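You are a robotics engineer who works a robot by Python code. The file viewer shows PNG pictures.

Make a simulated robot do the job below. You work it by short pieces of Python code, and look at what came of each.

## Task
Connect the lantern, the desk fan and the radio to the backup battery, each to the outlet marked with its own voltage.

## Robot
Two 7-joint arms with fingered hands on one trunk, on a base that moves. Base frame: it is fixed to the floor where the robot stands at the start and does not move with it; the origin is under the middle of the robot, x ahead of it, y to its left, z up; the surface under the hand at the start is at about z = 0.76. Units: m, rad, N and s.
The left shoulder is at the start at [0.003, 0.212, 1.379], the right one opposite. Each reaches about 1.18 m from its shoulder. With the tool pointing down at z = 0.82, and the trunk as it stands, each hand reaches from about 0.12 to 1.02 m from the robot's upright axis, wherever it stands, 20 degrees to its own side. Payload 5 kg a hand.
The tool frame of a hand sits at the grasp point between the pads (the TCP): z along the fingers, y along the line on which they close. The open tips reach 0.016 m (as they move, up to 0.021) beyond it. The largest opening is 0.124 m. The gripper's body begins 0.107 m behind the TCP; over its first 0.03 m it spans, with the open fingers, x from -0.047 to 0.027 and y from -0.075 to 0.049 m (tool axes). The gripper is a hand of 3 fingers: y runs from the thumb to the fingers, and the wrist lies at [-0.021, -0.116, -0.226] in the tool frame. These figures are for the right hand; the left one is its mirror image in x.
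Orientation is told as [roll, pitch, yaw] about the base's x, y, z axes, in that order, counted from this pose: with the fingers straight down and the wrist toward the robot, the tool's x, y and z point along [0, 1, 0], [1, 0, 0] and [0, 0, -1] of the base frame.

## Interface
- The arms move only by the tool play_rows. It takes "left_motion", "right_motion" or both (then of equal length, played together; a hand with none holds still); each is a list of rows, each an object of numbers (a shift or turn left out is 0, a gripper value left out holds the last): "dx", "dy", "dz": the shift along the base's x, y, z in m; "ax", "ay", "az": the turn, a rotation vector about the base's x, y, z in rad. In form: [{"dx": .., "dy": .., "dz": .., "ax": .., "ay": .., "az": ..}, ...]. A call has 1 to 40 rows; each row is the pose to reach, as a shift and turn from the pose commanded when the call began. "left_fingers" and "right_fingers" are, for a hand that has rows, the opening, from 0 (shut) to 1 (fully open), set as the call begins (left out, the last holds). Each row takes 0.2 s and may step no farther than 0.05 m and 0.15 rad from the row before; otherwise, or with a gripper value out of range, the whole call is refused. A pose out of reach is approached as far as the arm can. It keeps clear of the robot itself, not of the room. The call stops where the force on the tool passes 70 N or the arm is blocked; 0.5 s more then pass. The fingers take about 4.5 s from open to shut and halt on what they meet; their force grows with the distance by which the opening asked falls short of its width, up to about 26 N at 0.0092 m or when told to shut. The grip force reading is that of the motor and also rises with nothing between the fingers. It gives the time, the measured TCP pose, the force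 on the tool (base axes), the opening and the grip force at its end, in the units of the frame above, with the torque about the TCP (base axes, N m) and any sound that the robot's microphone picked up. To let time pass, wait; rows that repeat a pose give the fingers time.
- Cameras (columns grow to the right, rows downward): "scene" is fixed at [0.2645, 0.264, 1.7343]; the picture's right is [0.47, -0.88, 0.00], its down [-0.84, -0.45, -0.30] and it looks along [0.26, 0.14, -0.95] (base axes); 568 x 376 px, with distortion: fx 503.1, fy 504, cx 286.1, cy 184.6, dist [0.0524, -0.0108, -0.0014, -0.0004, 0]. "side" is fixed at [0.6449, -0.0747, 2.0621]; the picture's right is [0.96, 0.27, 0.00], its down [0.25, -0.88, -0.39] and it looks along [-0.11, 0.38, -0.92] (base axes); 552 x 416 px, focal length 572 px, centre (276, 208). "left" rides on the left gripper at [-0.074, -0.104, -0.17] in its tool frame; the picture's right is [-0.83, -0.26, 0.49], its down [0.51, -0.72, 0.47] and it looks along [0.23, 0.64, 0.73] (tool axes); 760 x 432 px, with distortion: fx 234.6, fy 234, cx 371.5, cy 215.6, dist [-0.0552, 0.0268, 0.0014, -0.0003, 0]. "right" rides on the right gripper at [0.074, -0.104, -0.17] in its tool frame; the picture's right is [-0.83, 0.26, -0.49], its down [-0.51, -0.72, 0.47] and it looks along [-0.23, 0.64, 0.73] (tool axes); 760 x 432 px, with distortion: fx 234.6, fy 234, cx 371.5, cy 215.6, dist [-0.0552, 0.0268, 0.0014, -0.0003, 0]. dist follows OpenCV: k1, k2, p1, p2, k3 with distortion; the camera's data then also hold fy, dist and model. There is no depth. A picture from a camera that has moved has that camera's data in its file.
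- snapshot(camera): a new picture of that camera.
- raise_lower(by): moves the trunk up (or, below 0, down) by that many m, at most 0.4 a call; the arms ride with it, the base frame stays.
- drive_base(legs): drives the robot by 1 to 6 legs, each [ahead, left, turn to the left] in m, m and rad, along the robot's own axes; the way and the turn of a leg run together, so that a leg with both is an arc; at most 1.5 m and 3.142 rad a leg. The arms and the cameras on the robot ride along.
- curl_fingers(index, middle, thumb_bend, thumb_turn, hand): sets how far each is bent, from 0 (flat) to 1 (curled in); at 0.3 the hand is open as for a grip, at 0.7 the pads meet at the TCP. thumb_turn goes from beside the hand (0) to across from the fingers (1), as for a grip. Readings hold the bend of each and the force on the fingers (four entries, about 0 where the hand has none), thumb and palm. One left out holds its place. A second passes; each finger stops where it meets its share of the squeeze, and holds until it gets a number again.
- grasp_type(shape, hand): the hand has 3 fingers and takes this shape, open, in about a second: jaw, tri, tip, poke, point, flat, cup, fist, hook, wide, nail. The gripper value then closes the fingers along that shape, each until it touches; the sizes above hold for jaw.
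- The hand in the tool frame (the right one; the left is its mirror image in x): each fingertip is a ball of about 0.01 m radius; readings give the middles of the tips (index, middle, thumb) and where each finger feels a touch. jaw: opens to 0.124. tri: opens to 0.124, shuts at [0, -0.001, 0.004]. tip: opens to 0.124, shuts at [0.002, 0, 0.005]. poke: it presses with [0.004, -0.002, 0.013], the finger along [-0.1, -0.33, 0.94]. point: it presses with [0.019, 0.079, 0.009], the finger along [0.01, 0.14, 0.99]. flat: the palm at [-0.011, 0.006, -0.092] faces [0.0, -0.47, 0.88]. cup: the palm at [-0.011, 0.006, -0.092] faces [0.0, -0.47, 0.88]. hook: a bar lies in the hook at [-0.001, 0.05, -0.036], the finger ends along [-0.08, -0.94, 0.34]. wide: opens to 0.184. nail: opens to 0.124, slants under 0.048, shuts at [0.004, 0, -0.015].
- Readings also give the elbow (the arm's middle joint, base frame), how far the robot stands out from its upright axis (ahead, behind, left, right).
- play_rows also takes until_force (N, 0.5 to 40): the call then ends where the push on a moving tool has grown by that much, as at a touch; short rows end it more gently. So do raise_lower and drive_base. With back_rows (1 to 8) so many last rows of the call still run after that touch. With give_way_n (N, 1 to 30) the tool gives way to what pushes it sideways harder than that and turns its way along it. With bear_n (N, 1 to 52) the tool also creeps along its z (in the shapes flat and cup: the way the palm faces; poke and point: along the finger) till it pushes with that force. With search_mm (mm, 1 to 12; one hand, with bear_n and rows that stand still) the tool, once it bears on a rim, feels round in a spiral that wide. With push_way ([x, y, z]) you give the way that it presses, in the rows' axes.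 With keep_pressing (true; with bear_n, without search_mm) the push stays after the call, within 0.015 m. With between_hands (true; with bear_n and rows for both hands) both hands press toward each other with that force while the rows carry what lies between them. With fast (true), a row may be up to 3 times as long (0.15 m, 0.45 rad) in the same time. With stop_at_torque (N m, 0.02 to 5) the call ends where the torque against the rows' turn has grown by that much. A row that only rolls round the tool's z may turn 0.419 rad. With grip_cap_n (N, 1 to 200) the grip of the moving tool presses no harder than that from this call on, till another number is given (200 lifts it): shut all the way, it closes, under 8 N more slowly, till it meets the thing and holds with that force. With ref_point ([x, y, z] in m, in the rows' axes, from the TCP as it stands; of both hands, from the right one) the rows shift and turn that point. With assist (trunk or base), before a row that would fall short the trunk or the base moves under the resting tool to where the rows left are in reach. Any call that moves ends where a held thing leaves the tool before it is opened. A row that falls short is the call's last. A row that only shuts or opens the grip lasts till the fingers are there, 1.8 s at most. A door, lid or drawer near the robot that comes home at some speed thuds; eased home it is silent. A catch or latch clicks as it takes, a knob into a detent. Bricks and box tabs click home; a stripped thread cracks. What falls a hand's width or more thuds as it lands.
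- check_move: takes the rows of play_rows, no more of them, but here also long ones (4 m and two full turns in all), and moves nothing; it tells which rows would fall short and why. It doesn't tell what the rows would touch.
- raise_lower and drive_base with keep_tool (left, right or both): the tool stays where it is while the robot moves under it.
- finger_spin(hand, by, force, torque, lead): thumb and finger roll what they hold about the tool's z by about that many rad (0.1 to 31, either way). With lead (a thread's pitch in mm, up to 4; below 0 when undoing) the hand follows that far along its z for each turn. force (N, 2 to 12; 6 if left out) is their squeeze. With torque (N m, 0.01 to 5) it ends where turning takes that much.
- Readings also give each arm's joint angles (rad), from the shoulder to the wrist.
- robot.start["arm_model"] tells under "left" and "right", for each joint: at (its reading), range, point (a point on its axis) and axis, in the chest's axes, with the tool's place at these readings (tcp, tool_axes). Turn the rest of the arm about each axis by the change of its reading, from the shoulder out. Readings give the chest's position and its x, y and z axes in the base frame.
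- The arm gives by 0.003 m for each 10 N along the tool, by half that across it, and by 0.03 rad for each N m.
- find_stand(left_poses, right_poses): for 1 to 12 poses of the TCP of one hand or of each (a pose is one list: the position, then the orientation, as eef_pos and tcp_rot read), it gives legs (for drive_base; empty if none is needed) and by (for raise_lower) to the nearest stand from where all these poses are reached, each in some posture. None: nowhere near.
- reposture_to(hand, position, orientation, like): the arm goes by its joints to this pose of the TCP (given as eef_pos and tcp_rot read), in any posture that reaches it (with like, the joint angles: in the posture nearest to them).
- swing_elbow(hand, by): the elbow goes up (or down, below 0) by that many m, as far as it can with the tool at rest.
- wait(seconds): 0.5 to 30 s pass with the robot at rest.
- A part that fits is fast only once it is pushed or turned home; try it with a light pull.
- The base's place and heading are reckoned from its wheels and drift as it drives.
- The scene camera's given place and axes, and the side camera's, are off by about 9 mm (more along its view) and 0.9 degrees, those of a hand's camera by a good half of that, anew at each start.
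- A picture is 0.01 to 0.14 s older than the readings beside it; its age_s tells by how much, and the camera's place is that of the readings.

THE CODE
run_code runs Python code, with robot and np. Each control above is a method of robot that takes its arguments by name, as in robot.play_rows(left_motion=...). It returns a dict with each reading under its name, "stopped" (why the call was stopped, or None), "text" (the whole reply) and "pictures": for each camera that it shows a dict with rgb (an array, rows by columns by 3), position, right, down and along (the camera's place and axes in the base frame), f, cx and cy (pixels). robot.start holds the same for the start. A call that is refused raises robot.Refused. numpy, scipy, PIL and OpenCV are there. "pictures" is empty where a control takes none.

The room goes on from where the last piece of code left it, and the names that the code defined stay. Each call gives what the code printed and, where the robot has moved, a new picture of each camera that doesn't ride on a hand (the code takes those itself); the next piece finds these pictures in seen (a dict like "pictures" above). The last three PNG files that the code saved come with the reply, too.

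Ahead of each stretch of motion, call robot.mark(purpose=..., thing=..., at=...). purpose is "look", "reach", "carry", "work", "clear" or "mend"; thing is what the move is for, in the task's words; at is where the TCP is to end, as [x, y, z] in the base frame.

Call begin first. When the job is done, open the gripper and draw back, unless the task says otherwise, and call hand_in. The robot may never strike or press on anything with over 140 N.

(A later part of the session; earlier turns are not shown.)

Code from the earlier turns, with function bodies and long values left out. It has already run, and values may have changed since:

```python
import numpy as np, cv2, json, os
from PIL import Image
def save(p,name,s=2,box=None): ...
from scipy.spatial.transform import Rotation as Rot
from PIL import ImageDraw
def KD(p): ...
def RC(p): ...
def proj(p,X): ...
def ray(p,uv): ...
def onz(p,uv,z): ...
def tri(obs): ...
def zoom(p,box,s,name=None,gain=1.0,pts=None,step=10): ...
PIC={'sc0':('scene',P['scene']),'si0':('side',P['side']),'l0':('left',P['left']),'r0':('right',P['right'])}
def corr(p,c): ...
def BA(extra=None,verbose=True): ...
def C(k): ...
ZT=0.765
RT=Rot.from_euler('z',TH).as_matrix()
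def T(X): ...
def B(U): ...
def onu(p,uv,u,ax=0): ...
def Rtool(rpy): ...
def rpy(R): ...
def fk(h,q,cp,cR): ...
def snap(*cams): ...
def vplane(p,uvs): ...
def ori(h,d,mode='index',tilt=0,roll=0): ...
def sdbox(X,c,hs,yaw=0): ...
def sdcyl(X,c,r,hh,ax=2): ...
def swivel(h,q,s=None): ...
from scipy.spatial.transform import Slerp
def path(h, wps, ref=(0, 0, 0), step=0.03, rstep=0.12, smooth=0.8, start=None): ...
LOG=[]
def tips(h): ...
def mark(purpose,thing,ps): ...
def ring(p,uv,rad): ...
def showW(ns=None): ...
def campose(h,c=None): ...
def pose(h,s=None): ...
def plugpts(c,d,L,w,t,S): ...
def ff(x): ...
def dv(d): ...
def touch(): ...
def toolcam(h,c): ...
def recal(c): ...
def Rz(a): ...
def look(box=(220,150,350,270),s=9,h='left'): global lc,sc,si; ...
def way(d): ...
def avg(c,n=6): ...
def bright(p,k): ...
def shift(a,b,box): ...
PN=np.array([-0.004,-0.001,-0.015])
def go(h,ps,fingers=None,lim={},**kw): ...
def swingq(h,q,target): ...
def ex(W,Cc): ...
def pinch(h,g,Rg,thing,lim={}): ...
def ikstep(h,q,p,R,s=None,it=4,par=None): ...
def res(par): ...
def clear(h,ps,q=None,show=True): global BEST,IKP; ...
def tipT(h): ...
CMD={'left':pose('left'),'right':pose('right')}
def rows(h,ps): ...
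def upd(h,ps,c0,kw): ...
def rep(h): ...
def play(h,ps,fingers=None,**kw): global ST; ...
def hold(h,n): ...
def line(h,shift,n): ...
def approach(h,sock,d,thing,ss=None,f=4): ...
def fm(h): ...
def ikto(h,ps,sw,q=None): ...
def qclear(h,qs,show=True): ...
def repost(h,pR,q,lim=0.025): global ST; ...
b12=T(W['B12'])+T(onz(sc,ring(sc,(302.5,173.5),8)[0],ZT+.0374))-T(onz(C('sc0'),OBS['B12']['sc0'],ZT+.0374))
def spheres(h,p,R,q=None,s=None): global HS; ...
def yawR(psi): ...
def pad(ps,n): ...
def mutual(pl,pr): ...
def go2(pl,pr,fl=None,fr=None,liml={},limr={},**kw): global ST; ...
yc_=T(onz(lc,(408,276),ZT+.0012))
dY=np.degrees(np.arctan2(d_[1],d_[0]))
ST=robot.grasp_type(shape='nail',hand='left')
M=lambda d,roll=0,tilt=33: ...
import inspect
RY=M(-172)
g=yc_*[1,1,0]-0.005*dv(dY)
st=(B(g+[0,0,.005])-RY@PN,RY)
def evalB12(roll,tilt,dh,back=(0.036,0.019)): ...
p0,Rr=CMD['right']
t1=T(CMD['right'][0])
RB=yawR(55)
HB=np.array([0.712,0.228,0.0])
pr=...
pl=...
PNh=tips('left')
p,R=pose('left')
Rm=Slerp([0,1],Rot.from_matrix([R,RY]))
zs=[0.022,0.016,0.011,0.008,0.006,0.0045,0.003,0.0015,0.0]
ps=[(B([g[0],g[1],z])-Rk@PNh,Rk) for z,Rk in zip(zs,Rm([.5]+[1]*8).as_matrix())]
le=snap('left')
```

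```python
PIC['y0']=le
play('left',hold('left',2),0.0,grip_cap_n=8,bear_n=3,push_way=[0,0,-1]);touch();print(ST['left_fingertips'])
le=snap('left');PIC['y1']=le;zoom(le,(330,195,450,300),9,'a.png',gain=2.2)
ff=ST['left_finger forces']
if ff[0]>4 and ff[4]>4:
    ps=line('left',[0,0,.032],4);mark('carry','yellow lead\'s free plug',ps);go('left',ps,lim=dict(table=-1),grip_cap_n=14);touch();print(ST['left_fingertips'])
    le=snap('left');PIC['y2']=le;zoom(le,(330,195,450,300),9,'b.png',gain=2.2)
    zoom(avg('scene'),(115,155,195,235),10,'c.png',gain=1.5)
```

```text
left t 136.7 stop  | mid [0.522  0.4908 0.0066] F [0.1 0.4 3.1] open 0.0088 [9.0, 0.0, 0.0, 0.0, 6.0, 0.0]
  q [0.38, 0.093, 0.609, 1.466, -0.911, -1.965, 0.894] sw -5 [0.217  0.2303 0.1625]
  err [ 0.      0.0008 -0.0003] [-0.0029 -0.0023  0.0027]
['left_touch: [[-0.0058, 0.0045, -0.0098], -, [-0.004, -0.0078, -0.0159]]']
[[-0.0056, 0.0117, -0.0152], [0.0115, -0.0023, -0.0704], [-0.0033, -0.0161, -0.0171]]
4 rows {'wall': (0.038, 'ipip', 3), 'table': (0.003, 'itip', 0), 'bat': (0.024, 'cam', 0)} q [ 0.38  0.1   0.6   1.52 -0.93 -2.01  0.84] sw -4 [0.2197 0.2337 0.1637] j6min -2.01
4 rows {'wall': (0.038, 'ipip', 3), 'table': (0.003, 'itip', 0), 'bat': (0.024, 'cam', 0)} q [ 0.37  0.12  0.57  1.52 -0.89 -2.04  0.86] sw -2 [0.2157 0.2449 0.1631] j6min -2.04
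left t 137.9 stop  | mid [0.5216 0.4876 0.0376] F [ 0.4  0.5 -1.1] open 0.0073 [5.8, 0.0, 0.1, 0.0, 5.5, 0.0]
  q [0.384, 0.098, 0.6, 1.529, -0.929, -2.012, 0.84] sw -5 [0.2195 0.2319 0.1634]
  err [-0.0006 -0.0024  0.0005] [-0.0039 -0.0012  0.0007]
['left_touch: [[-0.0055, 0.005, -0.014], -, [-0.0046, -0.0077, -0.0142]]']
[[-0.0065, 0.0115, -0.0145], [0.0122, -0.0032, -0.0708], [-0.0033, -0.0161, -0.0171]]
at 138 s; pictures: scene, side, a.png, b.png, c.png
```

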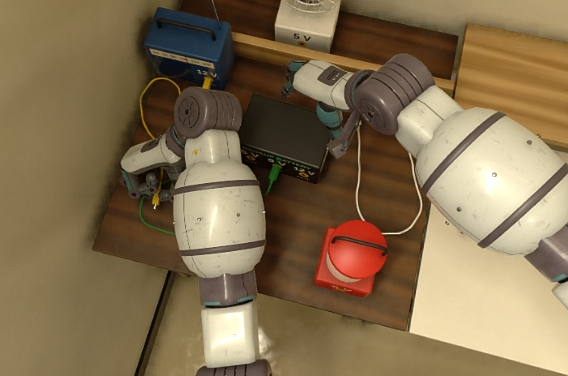

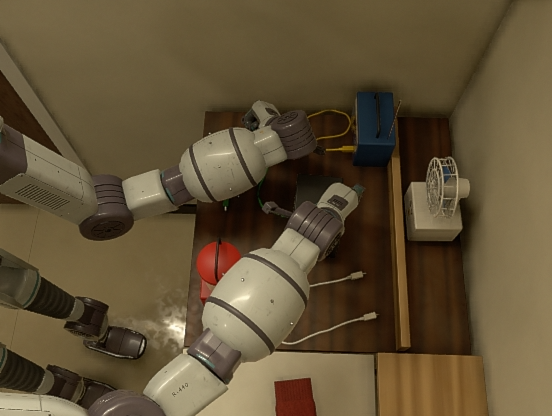

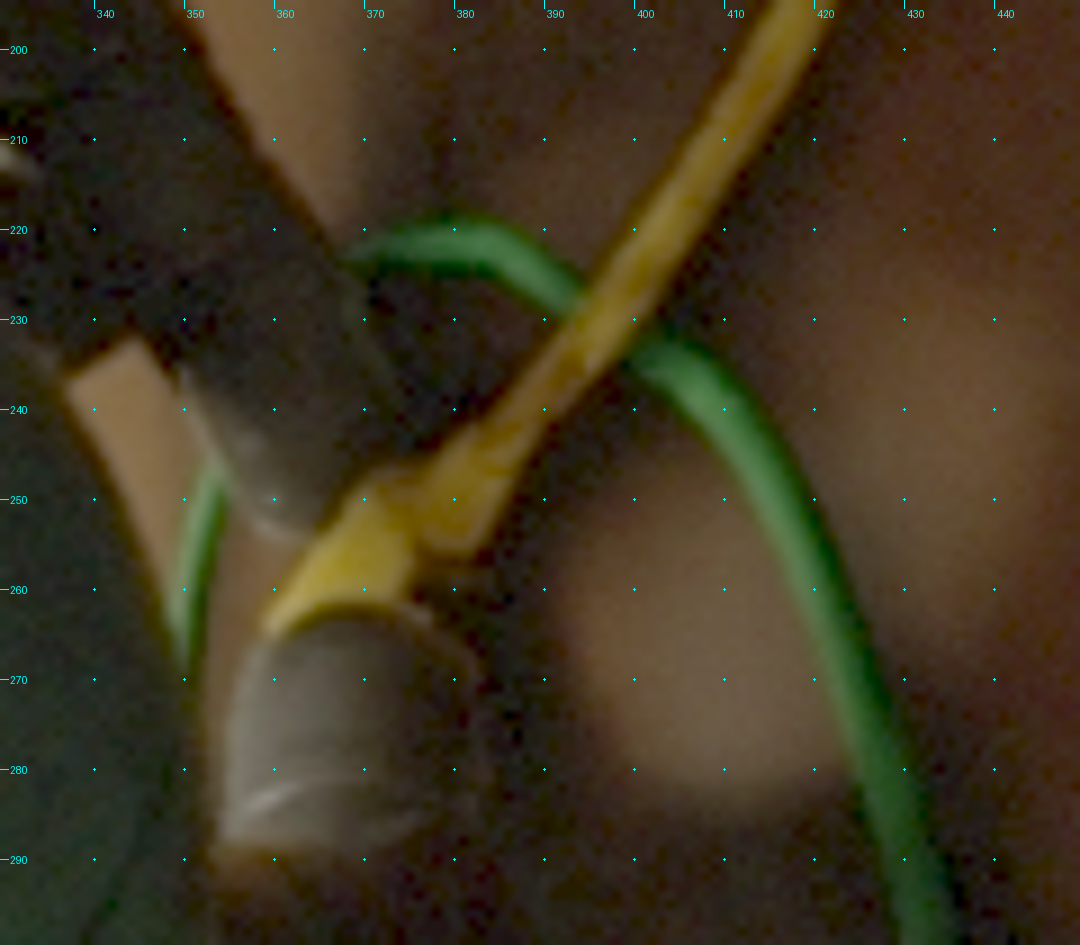

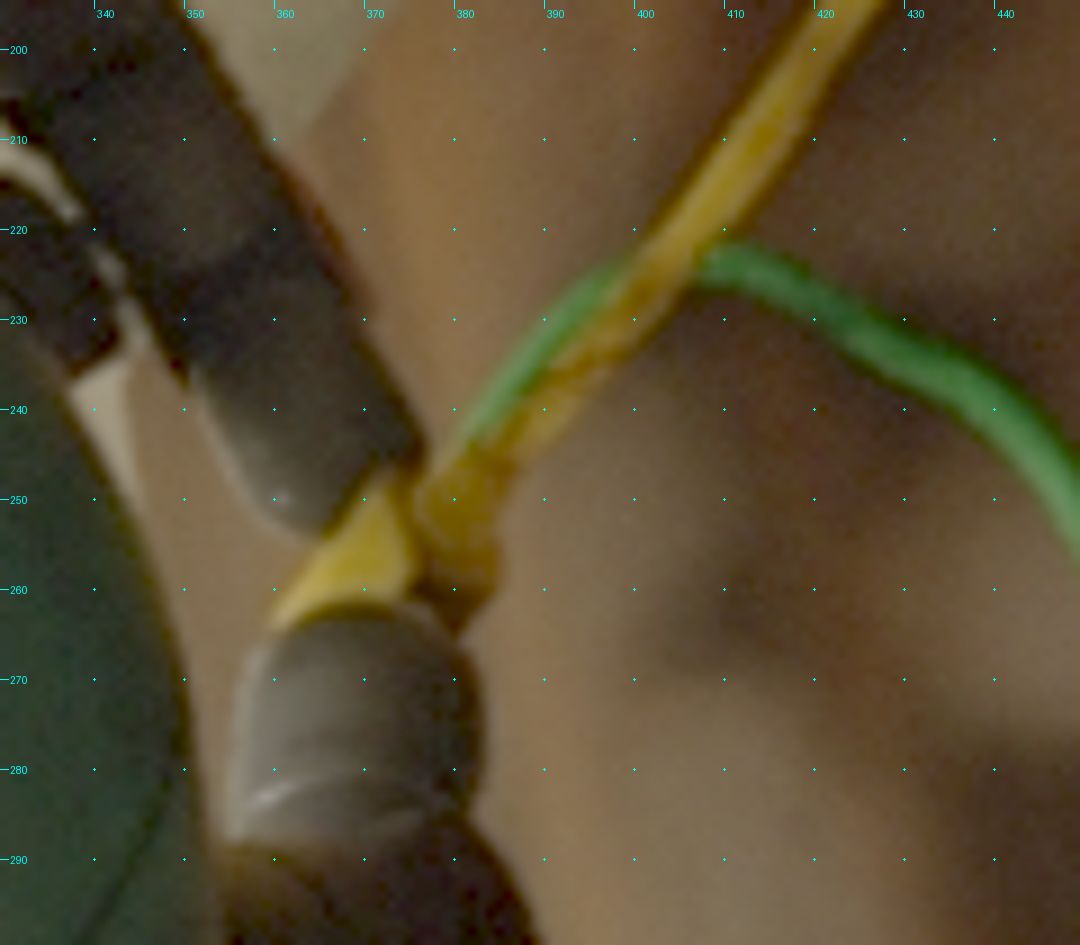

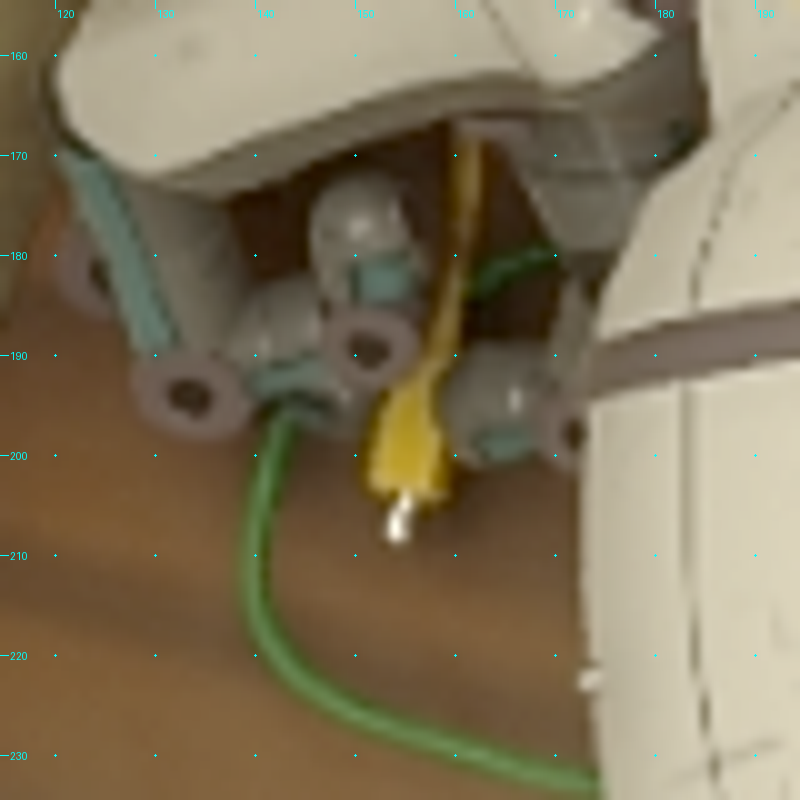

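```python
for h,s0,ps_,s1 in LOG:
    if h=='left': print(s1['time'],s1['left_opening'],s1['left_finger_force'],s1['left_finger forces'],s1['left_bend'],s1.get('left_touch'))
PIC['ys2']=avg('scene');POSE={'ys2':pose('left')}
```

```text
4.8 0.0254 0.1 [0.1, 0.0, 0.0, 0.1, 0.1, 0.0] [0.72, 0.93, 0.5, 1.0] None
6.5 0.025 0.0 [0.7, 0.1, 0.1, 0.1, 0.0, 0.0] [0.72, 0.93, 0.5, 1.0] [[-0.0044, 0.0701, -0.0472], None, None]
7.6 0.0262 0.1 [2.4, 0.1, 0.0, 0.1, 0.0, 0.2] [0.72, 0.93, 0.5, 1.0] [[-0.0054, 0.0707, -0.0473], None, None]
9.8 0.026 0.1 [2.7, 0.0, 0.0, 0.0, 0.1, 0.0] [0.72, 0.93, 0.5, 1.0] [[-0.0085, 0.0167, -0.0064], None, None]
11.9 0.0093 8.5 [8.3, 0.0, 0.0, 0.1, 6.6, 0.1] [0.74, 0.99, 0.5, 1.0] [[-0.0049, 0.0057, -0.0119], None, [-0.0046, -0.0084, -0.0168]]
13.5 0.006 16.0 [14.7, 0.1, 0.0, 0.0, 14.8, 0.0] [0.74, 1.0, 0.5, 1.0] [[-0.0022, 0.0046, -0.0112], None, [-0.0021, -0.0079, -0.0123]]
17.4 0.0061 16.4 [14.1, 0.0, 0.0, 0.0, 13.6, 0.0] [0.74, 1.0, 0.5, 1.0] [[-0.0037, 0.005, -0.0108], None, [-0.0023, -0.0083, -0.0121]]
20.0 0.0061 15.7 [14.2, 0.0, 0.1, 0.1, 14.6, 0.1] [0.74, 1.0, 0.5, 1.0] [[-0.0052, 0.0055, -0.012], None, [-0.0055, -0.0082, -0.0138]]
21.4 0.0061 15.7 [14.1, 0.1, 0.1, 0.0, 14.1, 0.1] [0.74, 1.0, 0.5, 1.0] [[-0.005, 0.0052, -0.0118], None, [-0.0054, -0.0076, -0.0136]]
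23.5 0.0061 15.9 [14.2, 0.0, 0.0, 0.0, 15.7, 0.1] [0.75, 1.0, 0.5, 1.0] [[-0.005, 0.0048, -0.0118], None, [-0.0056, -0.0081, -0.0144]]
40.1 0.0063 15.9 [13.9, 0.1, 0.0, 0.0, 19.3, 2.0] [0.75, 1.0, 0.5, 1.0] [[-0.0039, 0.0044, -0.0142], None, [-0.0044, -0.0082, -0.0135]]
41.9 0.0067 16.2 [14.5, 0.0, 0.1, 0.1, 19.1, 0.2] [0.75, 1.0, 0.5, 1.0] [[-0.0055, 0.0039, -0.0142], None, [-0.0068, -0.009, -0.0133]]
42.5 0.0067 16.1 [14.7, 0.0, 0.0, 0.0, 18.2, 0.5] [0.75, 1.0, 0.5, 1.0] [[-0.0045, 0.0032, -0.0123], None, [-0.0061, -0.0093, -0.0141]]
43.9 0.025 0.1 [0.0, 0.2, 0.1, 0.0, 0.0, 0.5] [0.72, 0.94, 0.5, 1.0] None
47.7 0.025 0.0 [0.0, 0.1, 0.0, 0.1, 0.0, 0.1] [0.72, 0.93, 0.5, 1.0] None
53.2 0.025 0.0 [0.1, 0.1, 0.0, 0.0, 0.1, 0.0] [0.72, 0.93, 0.5, 1.0] None
55.6 0.0245 0.1 [1.6, 0.1, 0.1, 0.0, 0.0, 0.0] [0.72, 0.93, 0.5, 1.0] [[-0.0093, 0.0162, -0.0051], None, None]
57.6 0.0096 8.2 [9.0, 0.0, 0.0, 0.1, 6.4, 0.1] [0.74, 1.0, 0.5, 1.0] [[-0.0059, 0.0074, -0.0102], None, [-0.0036, -0.0084, -0.0166]]
62.0 0.0065 16.3 [13.3, 0.1, 0.0, 0.0, 13.4, 0.0] [0.74, 1.0, 0.5, 1.0] [[-0.0032, 0.0051, -0.0106], None, [-0.0012, -0.0076, -0.0128]]
64.3 0.0059 15.5 [13.6, 0.0, 0.1, 0.1, 13.5, 0.0] [0.74, 1.0, 0.5, 1.0] [[-0.0033, 0.0046, -0.0108], None, [-0.0036, -0.0072, -0.0128]]
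66.5 0.0071 16.3 [14.8, 0.0, 0.0, 0.0, 15.0, 0.0] [0.74, 1.0, 0.5, 1.0] [[-0.0033, 0.0052, -0.0114], None, [-0.0028, -0.0083, -0.0131]]
68.4 0.0071 15.9 [14.5, 0.0, 0.0, 0.0, 14.9, 0.0] [0.75, 1.0, 0.5, 1.0] [[-0.0033, 0.0043, -0.0123], None, [-0.0043, -0.0089, -0.0135]]
70.8 0.007 15.3 [14.1, 0.1, 0.0, 0.1, 14.1, 0.0] [0.75, 1.0, 0.5, 1.0] [[-0.0031, 0.0046, -0.0114], None, [-0.0008, -0.0081, -0.0147]]
73.2 0.0068 16.6 [14.8, 0.1, 0.0, 0.0, 14.0, 0.0] [0.75, 1.0, 0.5, 1.0] [[-0.0041, 0.0049, -0.0139], None, [-0.0017, -0.0085, -0.0164]]
74.2 0.0064 16.1 [13.7, 0.0, 0.1, 0.1, 13.8, 0.0] [0.75, 1.0, 0.5, 1.0] [[-0.0055, 0.0044, -0.0142], None, [-0.0028, -0.0099, -0.0161]]
76.6 0.0064 16.2 [13.7, 0.1, 0.0, 0.1, 13.9, 0.1] [0.75, 1.0, 0.5, 1.0] [[-0.0065, 0.0043, -0.0148], None, [-0.0031, -0.008, -0.0151]]
77.6 0.0061 24.5 [23.5, 0.0, 0.1, 0.0, 24.5, 0.0] [0.75, 1.0, 0.5, 1.0] [[-0.0043, 0.0041, -0.0133], None, [-0.004, -0.0082, -0.0146]]
87.1 0.0061 24.1 [21.3, 0.0, 0.0, 0.0, 30.5, 0.1] [0.75, 1.0, 0.5, 1.0] [[-0.0048, 0.0054, -0.0134], None, [-0.0048, -0.0081, -0.0128]]
87.9 0.0061 23.6 [21.6, 0.0, 0.1, 0.0, 29.5, 0.0] [0.75, 1.0, 0.5, 1.0] [[-0.0055, 0.0043, -0.0145], None, [-0.0063, -0.0078, -0.0131]]
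88.6 0.0079 0.1 [1.4, 0.0, 0.0, 0.0, 1.8, 0.1] [0.74, 1.0, 0.5, 1.0] [[-0.0058, 0.0048, -0.0147], None, [-0.0025, -0.0077, -0.0153]]
92.4 0.024 0.0 [0.1, 0.1, 0.0, 0.1, 0.0, 0.1] [0.72, 0.93, 0.5, 1.0] None
93.7 0.024 0.1 [0.0, 0.0, 0.0, 0.0, 0.0, 0.1] [0.72, 0.93, 0.5, 1.0] None
95.4 0.0064 19.6 [18.3, 0.0, 0.1, 0.1, 16.3, 0.0] [0.75, 0.98, 0.5, 1.0] [[-0.0062, 0.0051, -0.0135], None, [-0.0042, -0.0084, -0.0135]]
97.7 0.0064 19.7 [19.1, 0.0, 0.0, 0.0, 17.0, 0.0] [0.75, 1.0, 0.5, 1.0] [[-0.0058, 0.0055, -0.0145], None, [-0.0028, -0.0071, -0.0149]]
98.5 0.0064 20.6 [19.5, 0.1, 0.0, 0.0, 16.4, 0.1] [0.75, 1.0, 0.5, 1.0] [[-0.0059, 0.0057, -0.0142], None, [-0.0043, -0.008, -0.015]]
99.6 0.0245 0.1 [0.0, 0.0, 0.1, 0.0, 0.1, 0.0] [0.72, 0.98, 0.5, 1.0] None
101.1 0.0245 0.1 [0.0, 0.0, 0.1, 0.0, 0.0, 0.0] [0.72, 0.93, 0.5, 1.0] None
108.3 0.0199 0.0 [0.0, 0.0, 0.0, 0.0, 0.0, 0.1] [0.62, 0.93, 0.64, 1.0] None
110.4 0.0208 0.1 [0.0, 0.1, 0.0, 0.1, 0.0, 0.1] [0.62, 0.93, 0.64, 1.0] None
111.7 0.0083 9.9 [8.5, 0.0, 0.0, 0.0, 7.5, 0.0] [0.67, 0.96, 0.67, 1.0] [[-0.0028, 0.0063, 0.006], None, [-0.0023, -0.0076, 0.0068]]
113.5 0.0164 0.1 [4.7, 0.1, 0.0, 0.0, 0.1, 0.1] [0.64, 0.97, 0.64, 1.0] [[-0.0065, 0.0201, 0.0171], None, None]
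115.0 0.0055 12.5 [12.9, 0.0, 0.0, 0.0, 9.9, 0.1] [0.67, 0.98, 0.68, 1.0] [[-0.0026, 0.0069, 0.0074], None, [-0.0021, -0.0074, 0.0067]]
116.2 0.0001 6.6 [0.0, 0.1, 0.0, 0.0, 0.0, 0.0] [0.7, 0.94, 0.7, 1.0] None
121.4 0.0242 0.1 [0.0, 0.0, 0.1, 0.1, 0.1, 0.1] [0.72, 0.93, 0.5, 1.0] None
134.4 0.0237 0.0 [1.5, 0.0, 0.0, 0.0, 0.1, 0.0] [0.72, 0.93, 0.5, 1.0] [[-0.01, 0.0163, -0.0043], None, None]
136.7 0.0088 8.3 [9.0, 0.0, 0.0, 0.0, 6.0, 0.0] [0.74, 1.0, 0.5, 1.0] [[-0.0058, 0.0045, -0.0098], None, [-0.004, -0.0078, -0.0159]]
137.9 0.0073 6.2 [5.8, 0.0, 0.1, 0.0, 5.5, 0.0] [0.74, 1.0, 0.5, 1.0] [[-0.0055, 0.005, -0.014], None, [-0.0046, -0.0077, -0.0142]]
at 138 s; pictures: none, as the robot has not moved
```

```python
p,R=campose('left',PIC['y0'])
TIP=R.T@(B(yc_*[1,1,0]+[0,0,.0015]+0.0235*dv(dY))-p);AX=R.T@RT@dv(dY);print(TIP,AX)
ps=path('left',[((0.53,0.48,0.055),M(172)),((0.54,0.47,0.08),M(140)),((0.555,0.45,0.09),M(95))],ref=PN,start=CMD['left'])
mark('carry','yellow lead\'s free plug',ps);go('left',ps,0.0,grip_cap_n=16);touch();print(ST['left_fingertips'])
le=snap('left');PIC['y3']=le;zoom(le,(330,195,450,300),9,'b.png',gain=2.2)
```

```text
[ 0.0174 -0.001   0.0044] [ 0.8393 -0.009   0.5436]
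15 rows {'wall': (0.041, 'ipip', 0), 'table': (0.031, 'itip', 0), 'bat': (0.032, 'cam', 1), 'other': (0.066, 'cam', 2)} q [-0.12  0.32  0.34  2.06 -0.2  -1.31 -0.03] sw 28 [0.0214 0.3772 0.1675] j6min -1.99
15 rows {'wall': (0.041, 'ipip', 0), 'table': (0.031, 'itip', 0), 'bat': (0.032, 'cam', 1), 'other': (0.066, 'cam', 2)} q [-0.19  0.52  0.22  2.06 -0.14 -1.34  0.2 ] sw 42 [0.0269 0.4628 0.2107] j6min -2.01
left t 141.5 stop  | mid [0.5545 0.4488 0.0896] F [-0.3  0.4 -1.3] open 0.0067 [7.0, 0.0, 0.0, 0.0, 6.9, 0.0]
  q [-0.141, 0.363, 0.312, 2.065, -0.188, -1.312, 0.033] sw 31 [0.021  0.3982 0.1746]
  err [ 0.0007  0.0001 -0.0006] [-0.0003 -0.0047  0.0034]
['left_touch: [[-0.0038, 0.0049, -0.0133], -, [-0.0039, -0.0079, -0.0133]]']
[[-0.0065, 0.0115, -0.0145], [0.0122, -0.0032, -0.0708], [-0.0033, -0.0161, -0.0171]]
at 141 s; pictures: scene, side, b.png
```

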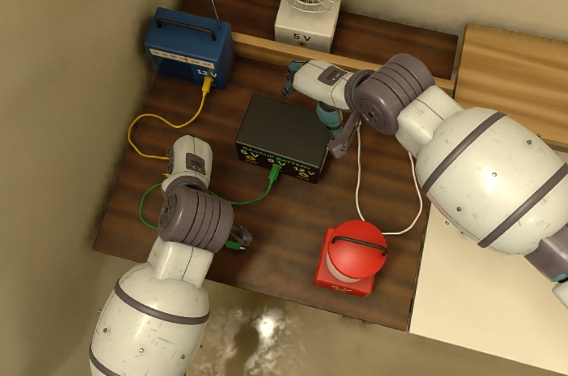

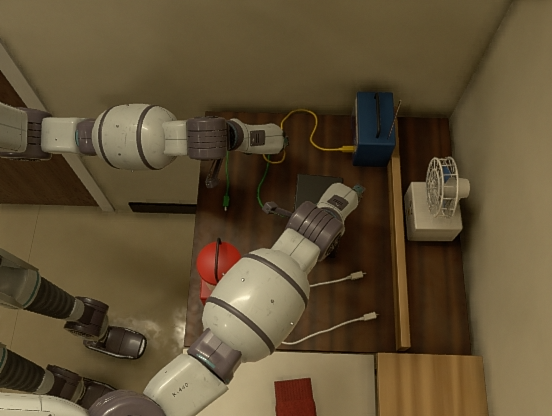

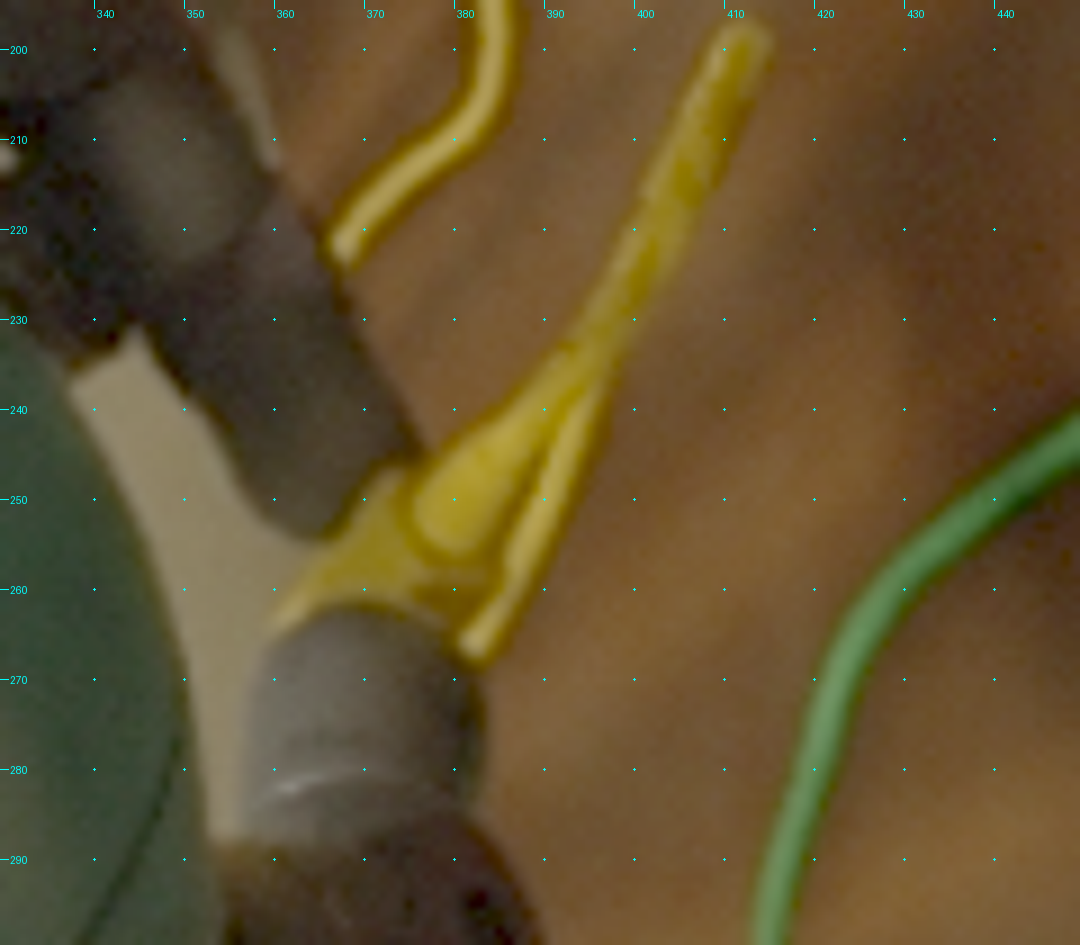

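```python
print(ST['text'])
print(LOG[-2][3]['text'][:700])
q=swingq('left',ST['left_joint angles'],3);print(swivel('left',q))
ps=path('left',[((0.565,0.40,0.10),M(55,-5)),((0.57,0.30,0.11),M(20,-12)),((0.58,0.235,0.085),M(0,-12))],ref=PN,start=CMD['left'])
clear('left',ps,q)
```

```text
time: 141.5
left_eef_pos: [0.4254, 0.5828, 0.8447]
left_tcp_rot: [0.575, -0.006, 0.334]
left_force: [-0.4, 0.3, -1.3]
left_moment: [0.03, -0.01, -0.03]
left_opening: 0.0067
left_finger_force: 6.8
left_shape: nail
left_bend: [0.74, 1.0, 0.5, 1.0]
left_finger forces: [7.0, 0.0, 0.0, 0.0, 6.9, 0.0]
left_fingertips: [[-0.0065, 0.0115, -0.0145], [0.0122, -0.0032, -0.0708], [-0.0033, -0.0161, -0.0171]]
left_touch: [[-0.0038, 0.0049, -0.0133], -, [-0.0039, -0.0079, -0.0133]]
left_joint angles: [-0.141, 0.363, 0.312, 2.065, -0.188, -1.312, 0.033]
left_elbow: [-0.077, 0.393, 0.9407]
right_eef_pos: [0.6356, 0.3945, 0.8992]
right_tcp_rot: [-0.002, -0.001, 1.206]
right_force: [-0.4, -0.6, -0.3]
right_moment: [-0.03, -0.03, 0.01]
right_opening: 0.1201
right_finger_force: 0.0
right_shape: jaw
right_bend: [0.3, 0.3, 0.16, 0.97]
right_finger forces: [0.1, 0.0, 0.1, 0.0, 0.0, 0.0]
right_fingertips: [[0.009, 0.0716, 0.0038], [-0.0165, 0.0716, 0.0049], [-0.0001, -0.0728, 0.002]]
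right_joint angles: [1.25, -0.113, -1.494, 1.1, 1.11, -0.836, 0.016]
right_elbow: [0.4347, -0.1222, 1.1787]
left joints allow a turn about the tool's z of: [4.363, -3.665]
trunk travel left (down, up): [-0.563, 0.001]
robot x, y, heading: [0.0009, -0.0005, 0.005]
stands out: [0.696, 0.26, 0.606, 0.285]
chest position: [-0.0145, -0.0006, 1.379]
chest axes: [[0.9927, 0.0001, -0.121], [0.0, 1.0, 0.0001], [0.121, -0.0001, 0.9927]]
stops so far: 1
time: 137.9
left_eef_pos: [0.3734, 0.5982, 0.7926]
left_tcp_rot: [0.573, 0.001, 1.956]
left_force: [0.3, 0.6, -1.1]
left_moment: [0.01, 0.0, 0.02]
left_opening: 0.0073
left_finger_force: 6.2
left_shape: nail
left_bend: [0.74, 1.0, 0.5, 1.0]
left_finger forces: [5.8, 0.0, 0.1, 0.0, 5.5, 0.0]
left_fingertips: [[-0.0065, 0.0115, -0.0145], [0.0122, -0.0032, -0.0708], [-0.0033, -0.0161, -0.0171]]
left_touch: [[-0.0055, 0.005, -0.014], -, [-0.0046, -0.0077, -0.0142]]
left_joint angles: [0.384, 0.098, 0.6, 1.529, -0.929, -2.012, 0.84]
left_elbow: [0.1594, 0.2787, 0.9278]
right_eef_pos: [0.6354, 0.3945, 0.8995]
right_tcp_rot: [-0.003, -0.001, 1.206]
right_force: [-0.5, 0.7, 0.5]
right_moment: [0.0, 
(np.float64(3.510449927582628), array([0.048 , 0.2248, 0.1324]))
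15 rows {'wall': (0.057, 'elbow', 14), 'bat': (0.032, 'ipip', 4), 'lan': (0.024, 'ipip', 14), 'plug9': (0.045, 'ttip', 13), 'other': (0.064, 'mpip', 14)} q [-0.07  0.57  0.1   2.04  0.85 -1.2  -1.41] sw 42 [0.082  0.4681 0.2122] j6min -1.23
15 rows {'wall': (0.035, 'elbow', 12), 'bat': (0.032, 'ipip', 4), 'lan': (0.024, 'ipip', 14), 'plug9': (0.045, 'ttip', 13), 'other': (0.064, 'mpip', 14)} q [-0.07  0.63  0.06  2.04  0.87 -1.15 -1.37] sw 47 [0.0879 0.4887 0.2271] j6min -1.22
at 141 s; pictures: none, as the robot has not moved
```

```python
def qpath(h,q1,n=8,ref=None):
    q0=np.array(ST[h+'_joint angles']);cp=np.array(ST['chest position']);cR=np.array(ST['chest axes']).T
    for t in np.linspace(0,1,n):
        q=q0+t*(q1-q0);_,_,p,R=fk(h,q,cp,cR);print('%.2f'%t,T(p+R@(PN if ref is None else ref)),'z',(RT.T@R[:,2]).round(2),'sw %.0f'%swivel(h,q)[0])
    qclear(h,[q0+t*(q1-q0) for t in np.linspace(0,1,15)])
q1=ikto('left',ps,15,q);qpath('left',q1)
print([ (s1['time']) for h,s0,ps_,s1 in LOG][-5:])
```

```text
0.00 [0.5557 0.4487 0.0878] z [-0.04  0.54 -0.84] sw 31
0.14 [0.5528 0.4225 0.0755] z [-0.05  0.55 -0.84] sw 29
0.29 [0.5521 0.3949 0.0673] z [-0.02  0.55 -0.84] sw 27
0.43 [0.5538 0.3659 0.0629] z [ 0.05  0.53 -0.85] sw 24
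0.57 [0.5578 0.3355 0.0622] z [ 0.15  0.5  -0.86] sw 22
0.71 [0.5639 0.3036 0.0654] z [ 0.28  0.43 -0.86] sw 20
0.86 [0.5716 0.2701 0.0728] z [ 0.41  0.32 -0.85] sw 18
1.00 [0.58  0.235 0.085] z [ 0.54  0.17 -0.82] sw 16
{'table': (0.048, 'itip', 7), 'bat': (0.027, 'mpip', 11), 'lan': (0.024, 'ipip', 14), 'plug9': (0.015, 'ipip', 8), 'other': (0.064, 'mpip', 14)} [ 0.02  0.2   0.34  2.04  0.7  -1.49 -1.71] sw 16 [0.0701 0.3091 0.1438]
[132.3, 134.4, 136.7, 137.9, 141.5]
at 141 s; pictures: none, as the robot has not moved
```

```python
Rg=M(-3,-12);tgt=(B([0.585,0.232,0.092])-Rg@PN,Rg)
q1=ikto('left',ps+[tgt],14,q);qpath('left',q1,5)
mark('carry','yellow lead\'s free plug',[tgt]);repost('left',tgt,q1,lim=0.015);touch()
le,ri=avg('left'),avg('right');PIC['y4']=le;PIC['r6']=ri
zoom(le,(310,195,450,315),8,'a.png',gain=2.2,pts=[proj(le,B(b12)),proj(le,B(tipT('left')))])
zoom(ri,(180,130,520,432),3,'b.png',gain=1.8,pts=[proj(ri,B(b12)),proj(ri,B(tipT('left')))])
```

```text
0.00 [0.5557 0.4487 0.0878] z [-0.04  0.54 -0.84] sw 31
0.25 [0.5524 0.4021 0.0697] z [-0.04  0.55 -0.84] sw 27
0.50 [0.5569 0.3505 0.0641] z [ 0.09  0.52 -0.85] sw 23
0.75 [0.5689 0.2939 0.0709] z [ 0.31  0.39 -0.87] sw 18
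1.00 [0.585 0.232 0.092] z [ 0.55  0.15 -0.82] sw 14
{'table': (0.05, 'itip', 7), 'bat': (0.024, 'mpip', 11), 'lan': (0.028, 'ipip', 14), 'plug9': (0.017, 'ipip', 8), 'other': (0.059, 'mpip', 14)} [ 0.05  0.19  0.35  2.03  0.71 -1.54 -1.77] sw 14 [0.0822 0.3016 0.1427]
{'table': (0.05, 'itip', 5), 'bat': (0.025, 'mpip', 9), 'lan': (0.028, 'ipip', 11), 'plug9': (0.016, 'ipip', 6), 'other': (0.059, 'mpip', 11)} [ 0.05  0.19  0.35  2.03  0.71 -1.54 -1.77] sw 14 [0.0822 0.3016 0.1427]
left t 144.6 stop  | mid [0.5838 0.2338 0.0904] F [ 0.6  0.2 -0.5] open 0.0061 [11.6, 0.1, 0.0, 0.0, 11.6, 0.0]
  q [0.035, 0.239, 0.314, 2.025, 0.745, -1.492, -1.723] sw 18 [0.0807 0.3255 0.1481]
  err [-0.0004  0.0003 -0.0014] [-0.0009 -0.0022  0.0017]
['left_touch: [[-0.0034, 0.0051, -0.0108], -, [-0.0033, -0.0084, -0.0123]]']
at 145 s; pictures: scene, side, a.png, b.png
```

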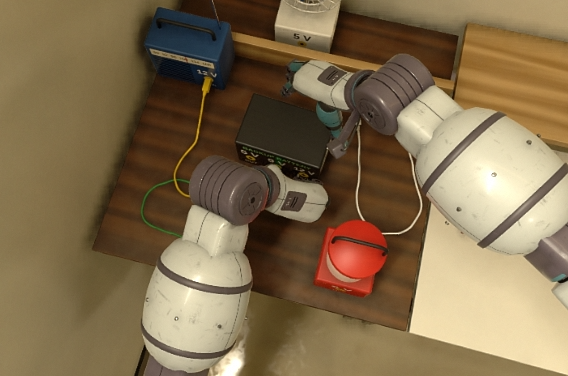

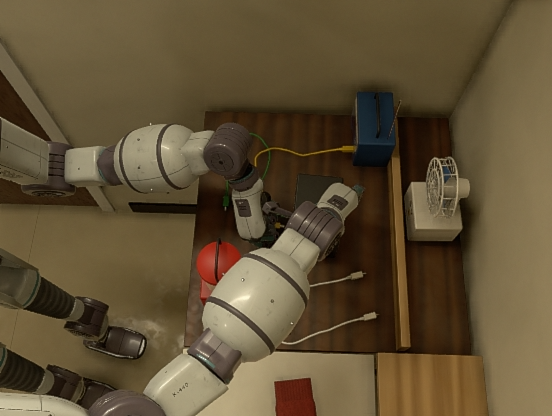

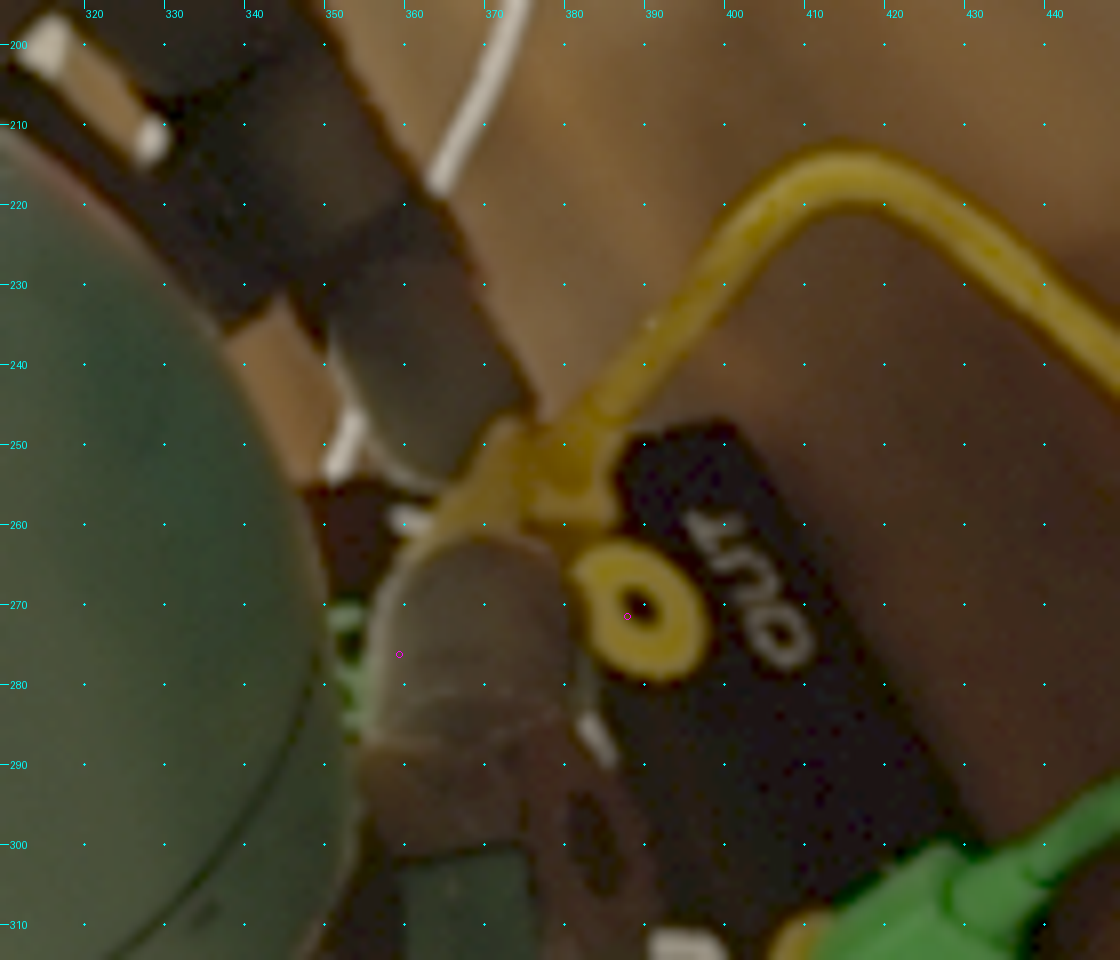

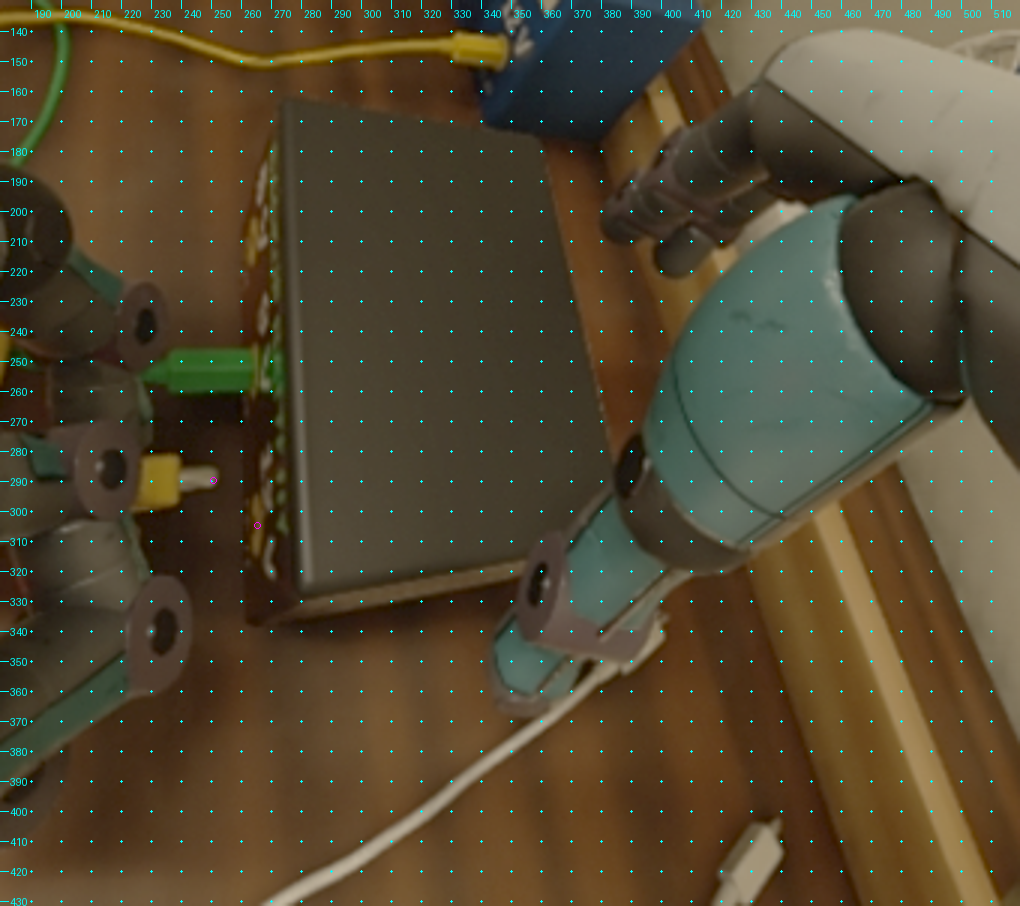

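```python
def plugpts(tip,Rp):
    # tip: pin tip, Rp columns: axis, left, up
    L=[]
    for x in (-.0095,-.0375):
        c=[[x,a*.006,b*.006] for a,b in ((1,1),(1,-1),(-1,-1),(-1,1),(1,1))];L.append(c)
    for a,b in ((1,1),(1,-1),(-1,-1),(-1,1)):L.append([[-.0095,a*.006,b*.006],[-.0375,a*.006,b*.006]])
    L.append([[0,0,0],[-.0095,0,0]]);L.append([[-.0375,0,0],[-.0475,0,0]])
    return [tip+np.array(l)@Rp.T for l in L]
def overlay(c,box,s,name,lines,gain=2.2,pts=None):
    im=zoom(c,box,s,None,gain,pts);d=ImageDraw.Draw(im)
    for l in lines:
        uv=[proj(c,x) for x in l];d.line([((u-box[0]+.5)*s,(v-box[1]+.5)*s) for u,v in uv],fill=(0,80,255))
    if name:im.save(name)
    return im
p,R=campose('left',PIC['y0']);RP=R.T@RT@Rz(dY)
def inhand(k,h='left'):
    p,R=campose(h,PIC[k]);return plugpts(p+R@TIP,R@RP)
ims=[overlay(PIC[k],(350,235,395,280),14,None,inhand(k),gain=2.5) for k in('y0','y4')]
Image.fromarray(np.hstack([np.array(i) for i in ims])).save('a.png')
overlay(PIC['r6'],(205,235,295,365),9,'b.png',inhand('y4'),gain=1.8)
print(T(onz(ri,(243.5,338),ZT+.125)),T(ri['position']),tipT('left'))
print(ring(le,(389.5,270.5),9.5),proj(le,B(b12)))
```

```text
[0.6032 0.1943 0.125 ] [0.5906 0.1843 0.3049] [0.6131 0.2318 0.0862]
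(array([389.4588, 270.7375]), array([11.9798, 17.812 ])) [387.9792 271.5139]
at 145 s; pictures: a.png, b.png
```

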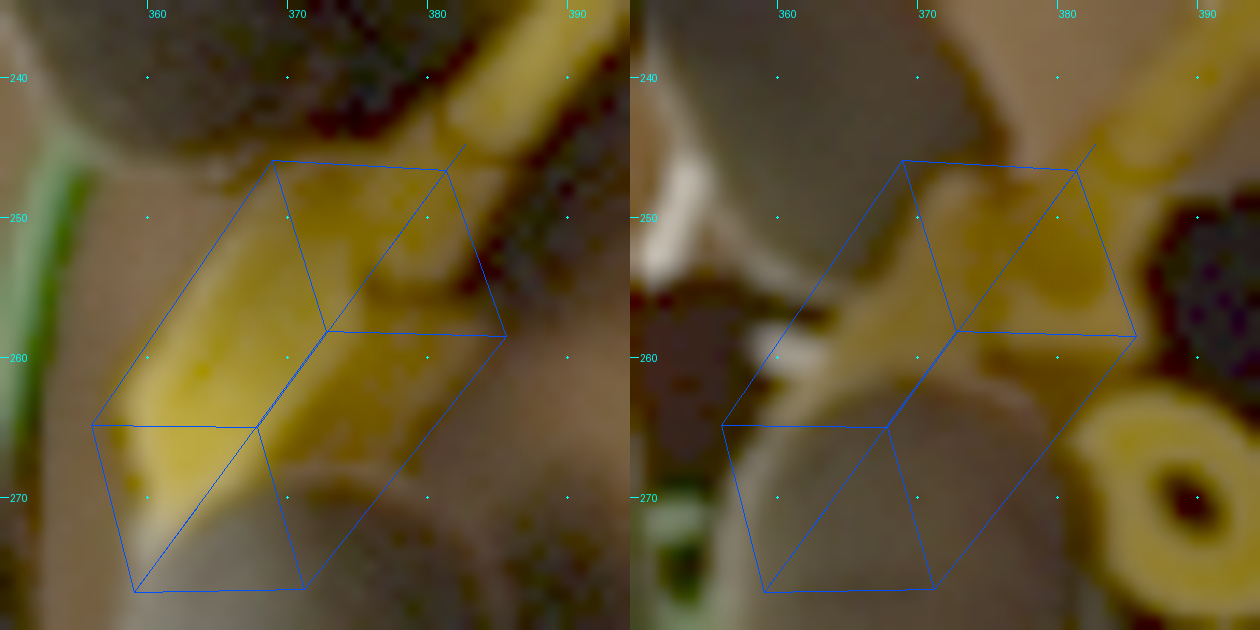

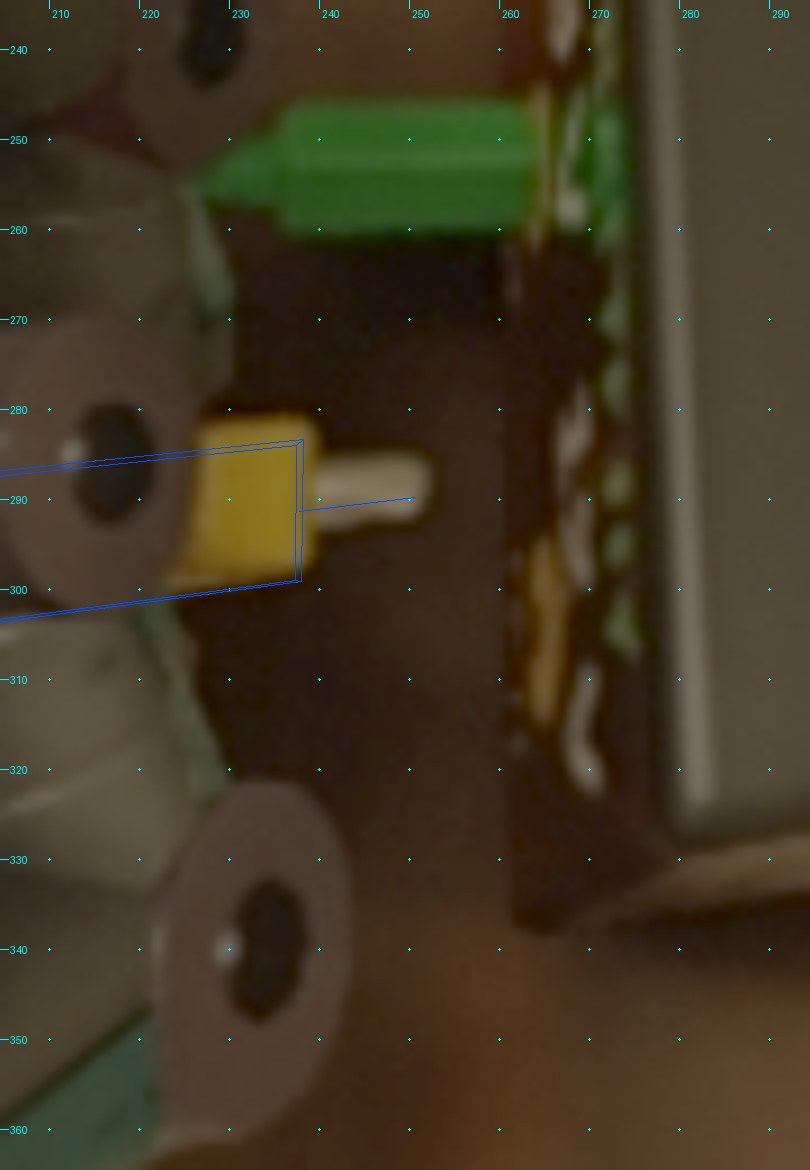

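```python
TIP=TIP+AX*0.001+np.array([0,0,.0005])
Rg=M(-4,-12)
pl=path('left',[(b12-0.014*dv(-4)+[0,0,.02],Rg),(b12-0.010*dv(-4)+[0,0,.001],Rg),(b12-0.005*dv(-4),Rg)],ref=TIP,start=CMD['left'],step=.012,smooth=.5)
pr=path('right',[(HB+[0,0,.113],RB)],start=CMD['right'],step=.004)
mark('carry','yellow lead\'s free plug',pl)
go2(pl,pr,None,0.3,liml=dict(plug9=-.002,bat=.005),limr=dict(bat=0))
touch()
le,ri=avg('left'),avg('right');PIC['y5']=le;PIC['r7']=ri
overlay(le,(310,215,450,345),8,'a.png',inhand('y5'),pts=[proj(le,B(b12))])
c=proj(ri,B(b12));overlay(ri,(c[0]-70,c[1]-80,c[0]+40,c[1]+70),7,'b.png',inhand('y5'),pts=[c])
print((tipT('left')-b12)@Rz(-4))
```

```text
7 rows {'table': (0.029, 'itip', 5), 'bat': (0.02, 'mpip', 5), 'lan': (0.019, 'imcp', 5), 'plug9': (0.006, 'tip', 5), 'other': (0.06, 'mpip', 0)} q [ 0.03  0.23  0.29  1.92  0.74 -1.41 -1.8 ] sw 18 [0.0779 0.319  0.1463] j6min -1.48
7 rows {'table': (0.029, 'itip', 5), 'bat': (0.02, 'mpip', 5), 'lan': (0.019, 'imcp', 5), 'plug9': (0.006, 'tip', 5), 'other': (0.06, 'mpip', 0)} q [ 0.03  0.25  0.27  1.92  0.75 -1.39 -1.78] sw 19 [0.0777 0.3295 0.149 ] j6min -1.48
7 rows {'bat': (0.004, 'itip', 6), 'other': (0.058, 'tip', 6)} q [ 1.23 -0.12 -1.5   1.07  1.11 -0.81 -0.  ] sw 70 [ 0.3856 -0.2183  0.4035] j6min -0.84
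7 rows {'bat': (0.004, 'itip', 6), 'other': (0.058, 'tip', 6)} q [ 1.22 -0.12 -1.49  1.07  1.1  -0.82 -0.01] sw 69 [ 0.3839 -0.2175  0.3999] j6min -0.84
mutual (0.057, 'mpip', 'ttip', 6)
left t 146.5 stop  | mid [0.5945 0.2297 0.0408] F [-0.2 -0.4 -0.6] open 0.0069 [6.6, 0.1, 0.0, 0.1, 6.7, 0.0]
  q [0.035, 0.223, 0.288, 1.918, 0.737, -1.407, -1.799] sw 17 [0.0784 0.3175 0.1458]
  err [-0.0007  0.0011 -0.0017] [-0.0021  0.      0.0025]
right t 146.5 stop  | mid [0.7066 0.2275 0.1081] F [ 0.7 -0.4  0.6] open 0.041 [0.0, 0.0, 0.1, 0.1, 0.2, 0.1]
  q [1.227, -0.124, -1.499, 1.066, 1.105, -0.81, -0.007] sw 70 [ 0.3849 -0.2177  0.4022]
  err [ 0.0002  0.0001 -0.0011] [-0.0008 -0.0025 -0.0008]
['left_touch: [[-0.005, 0.004, -0.0125], -, [-0.0042, -0.0087, -0.0145]]']
[-0.0058  0.0011 -0.0017]
at 146 s; pictures: scene, side, a.png, b.png
```

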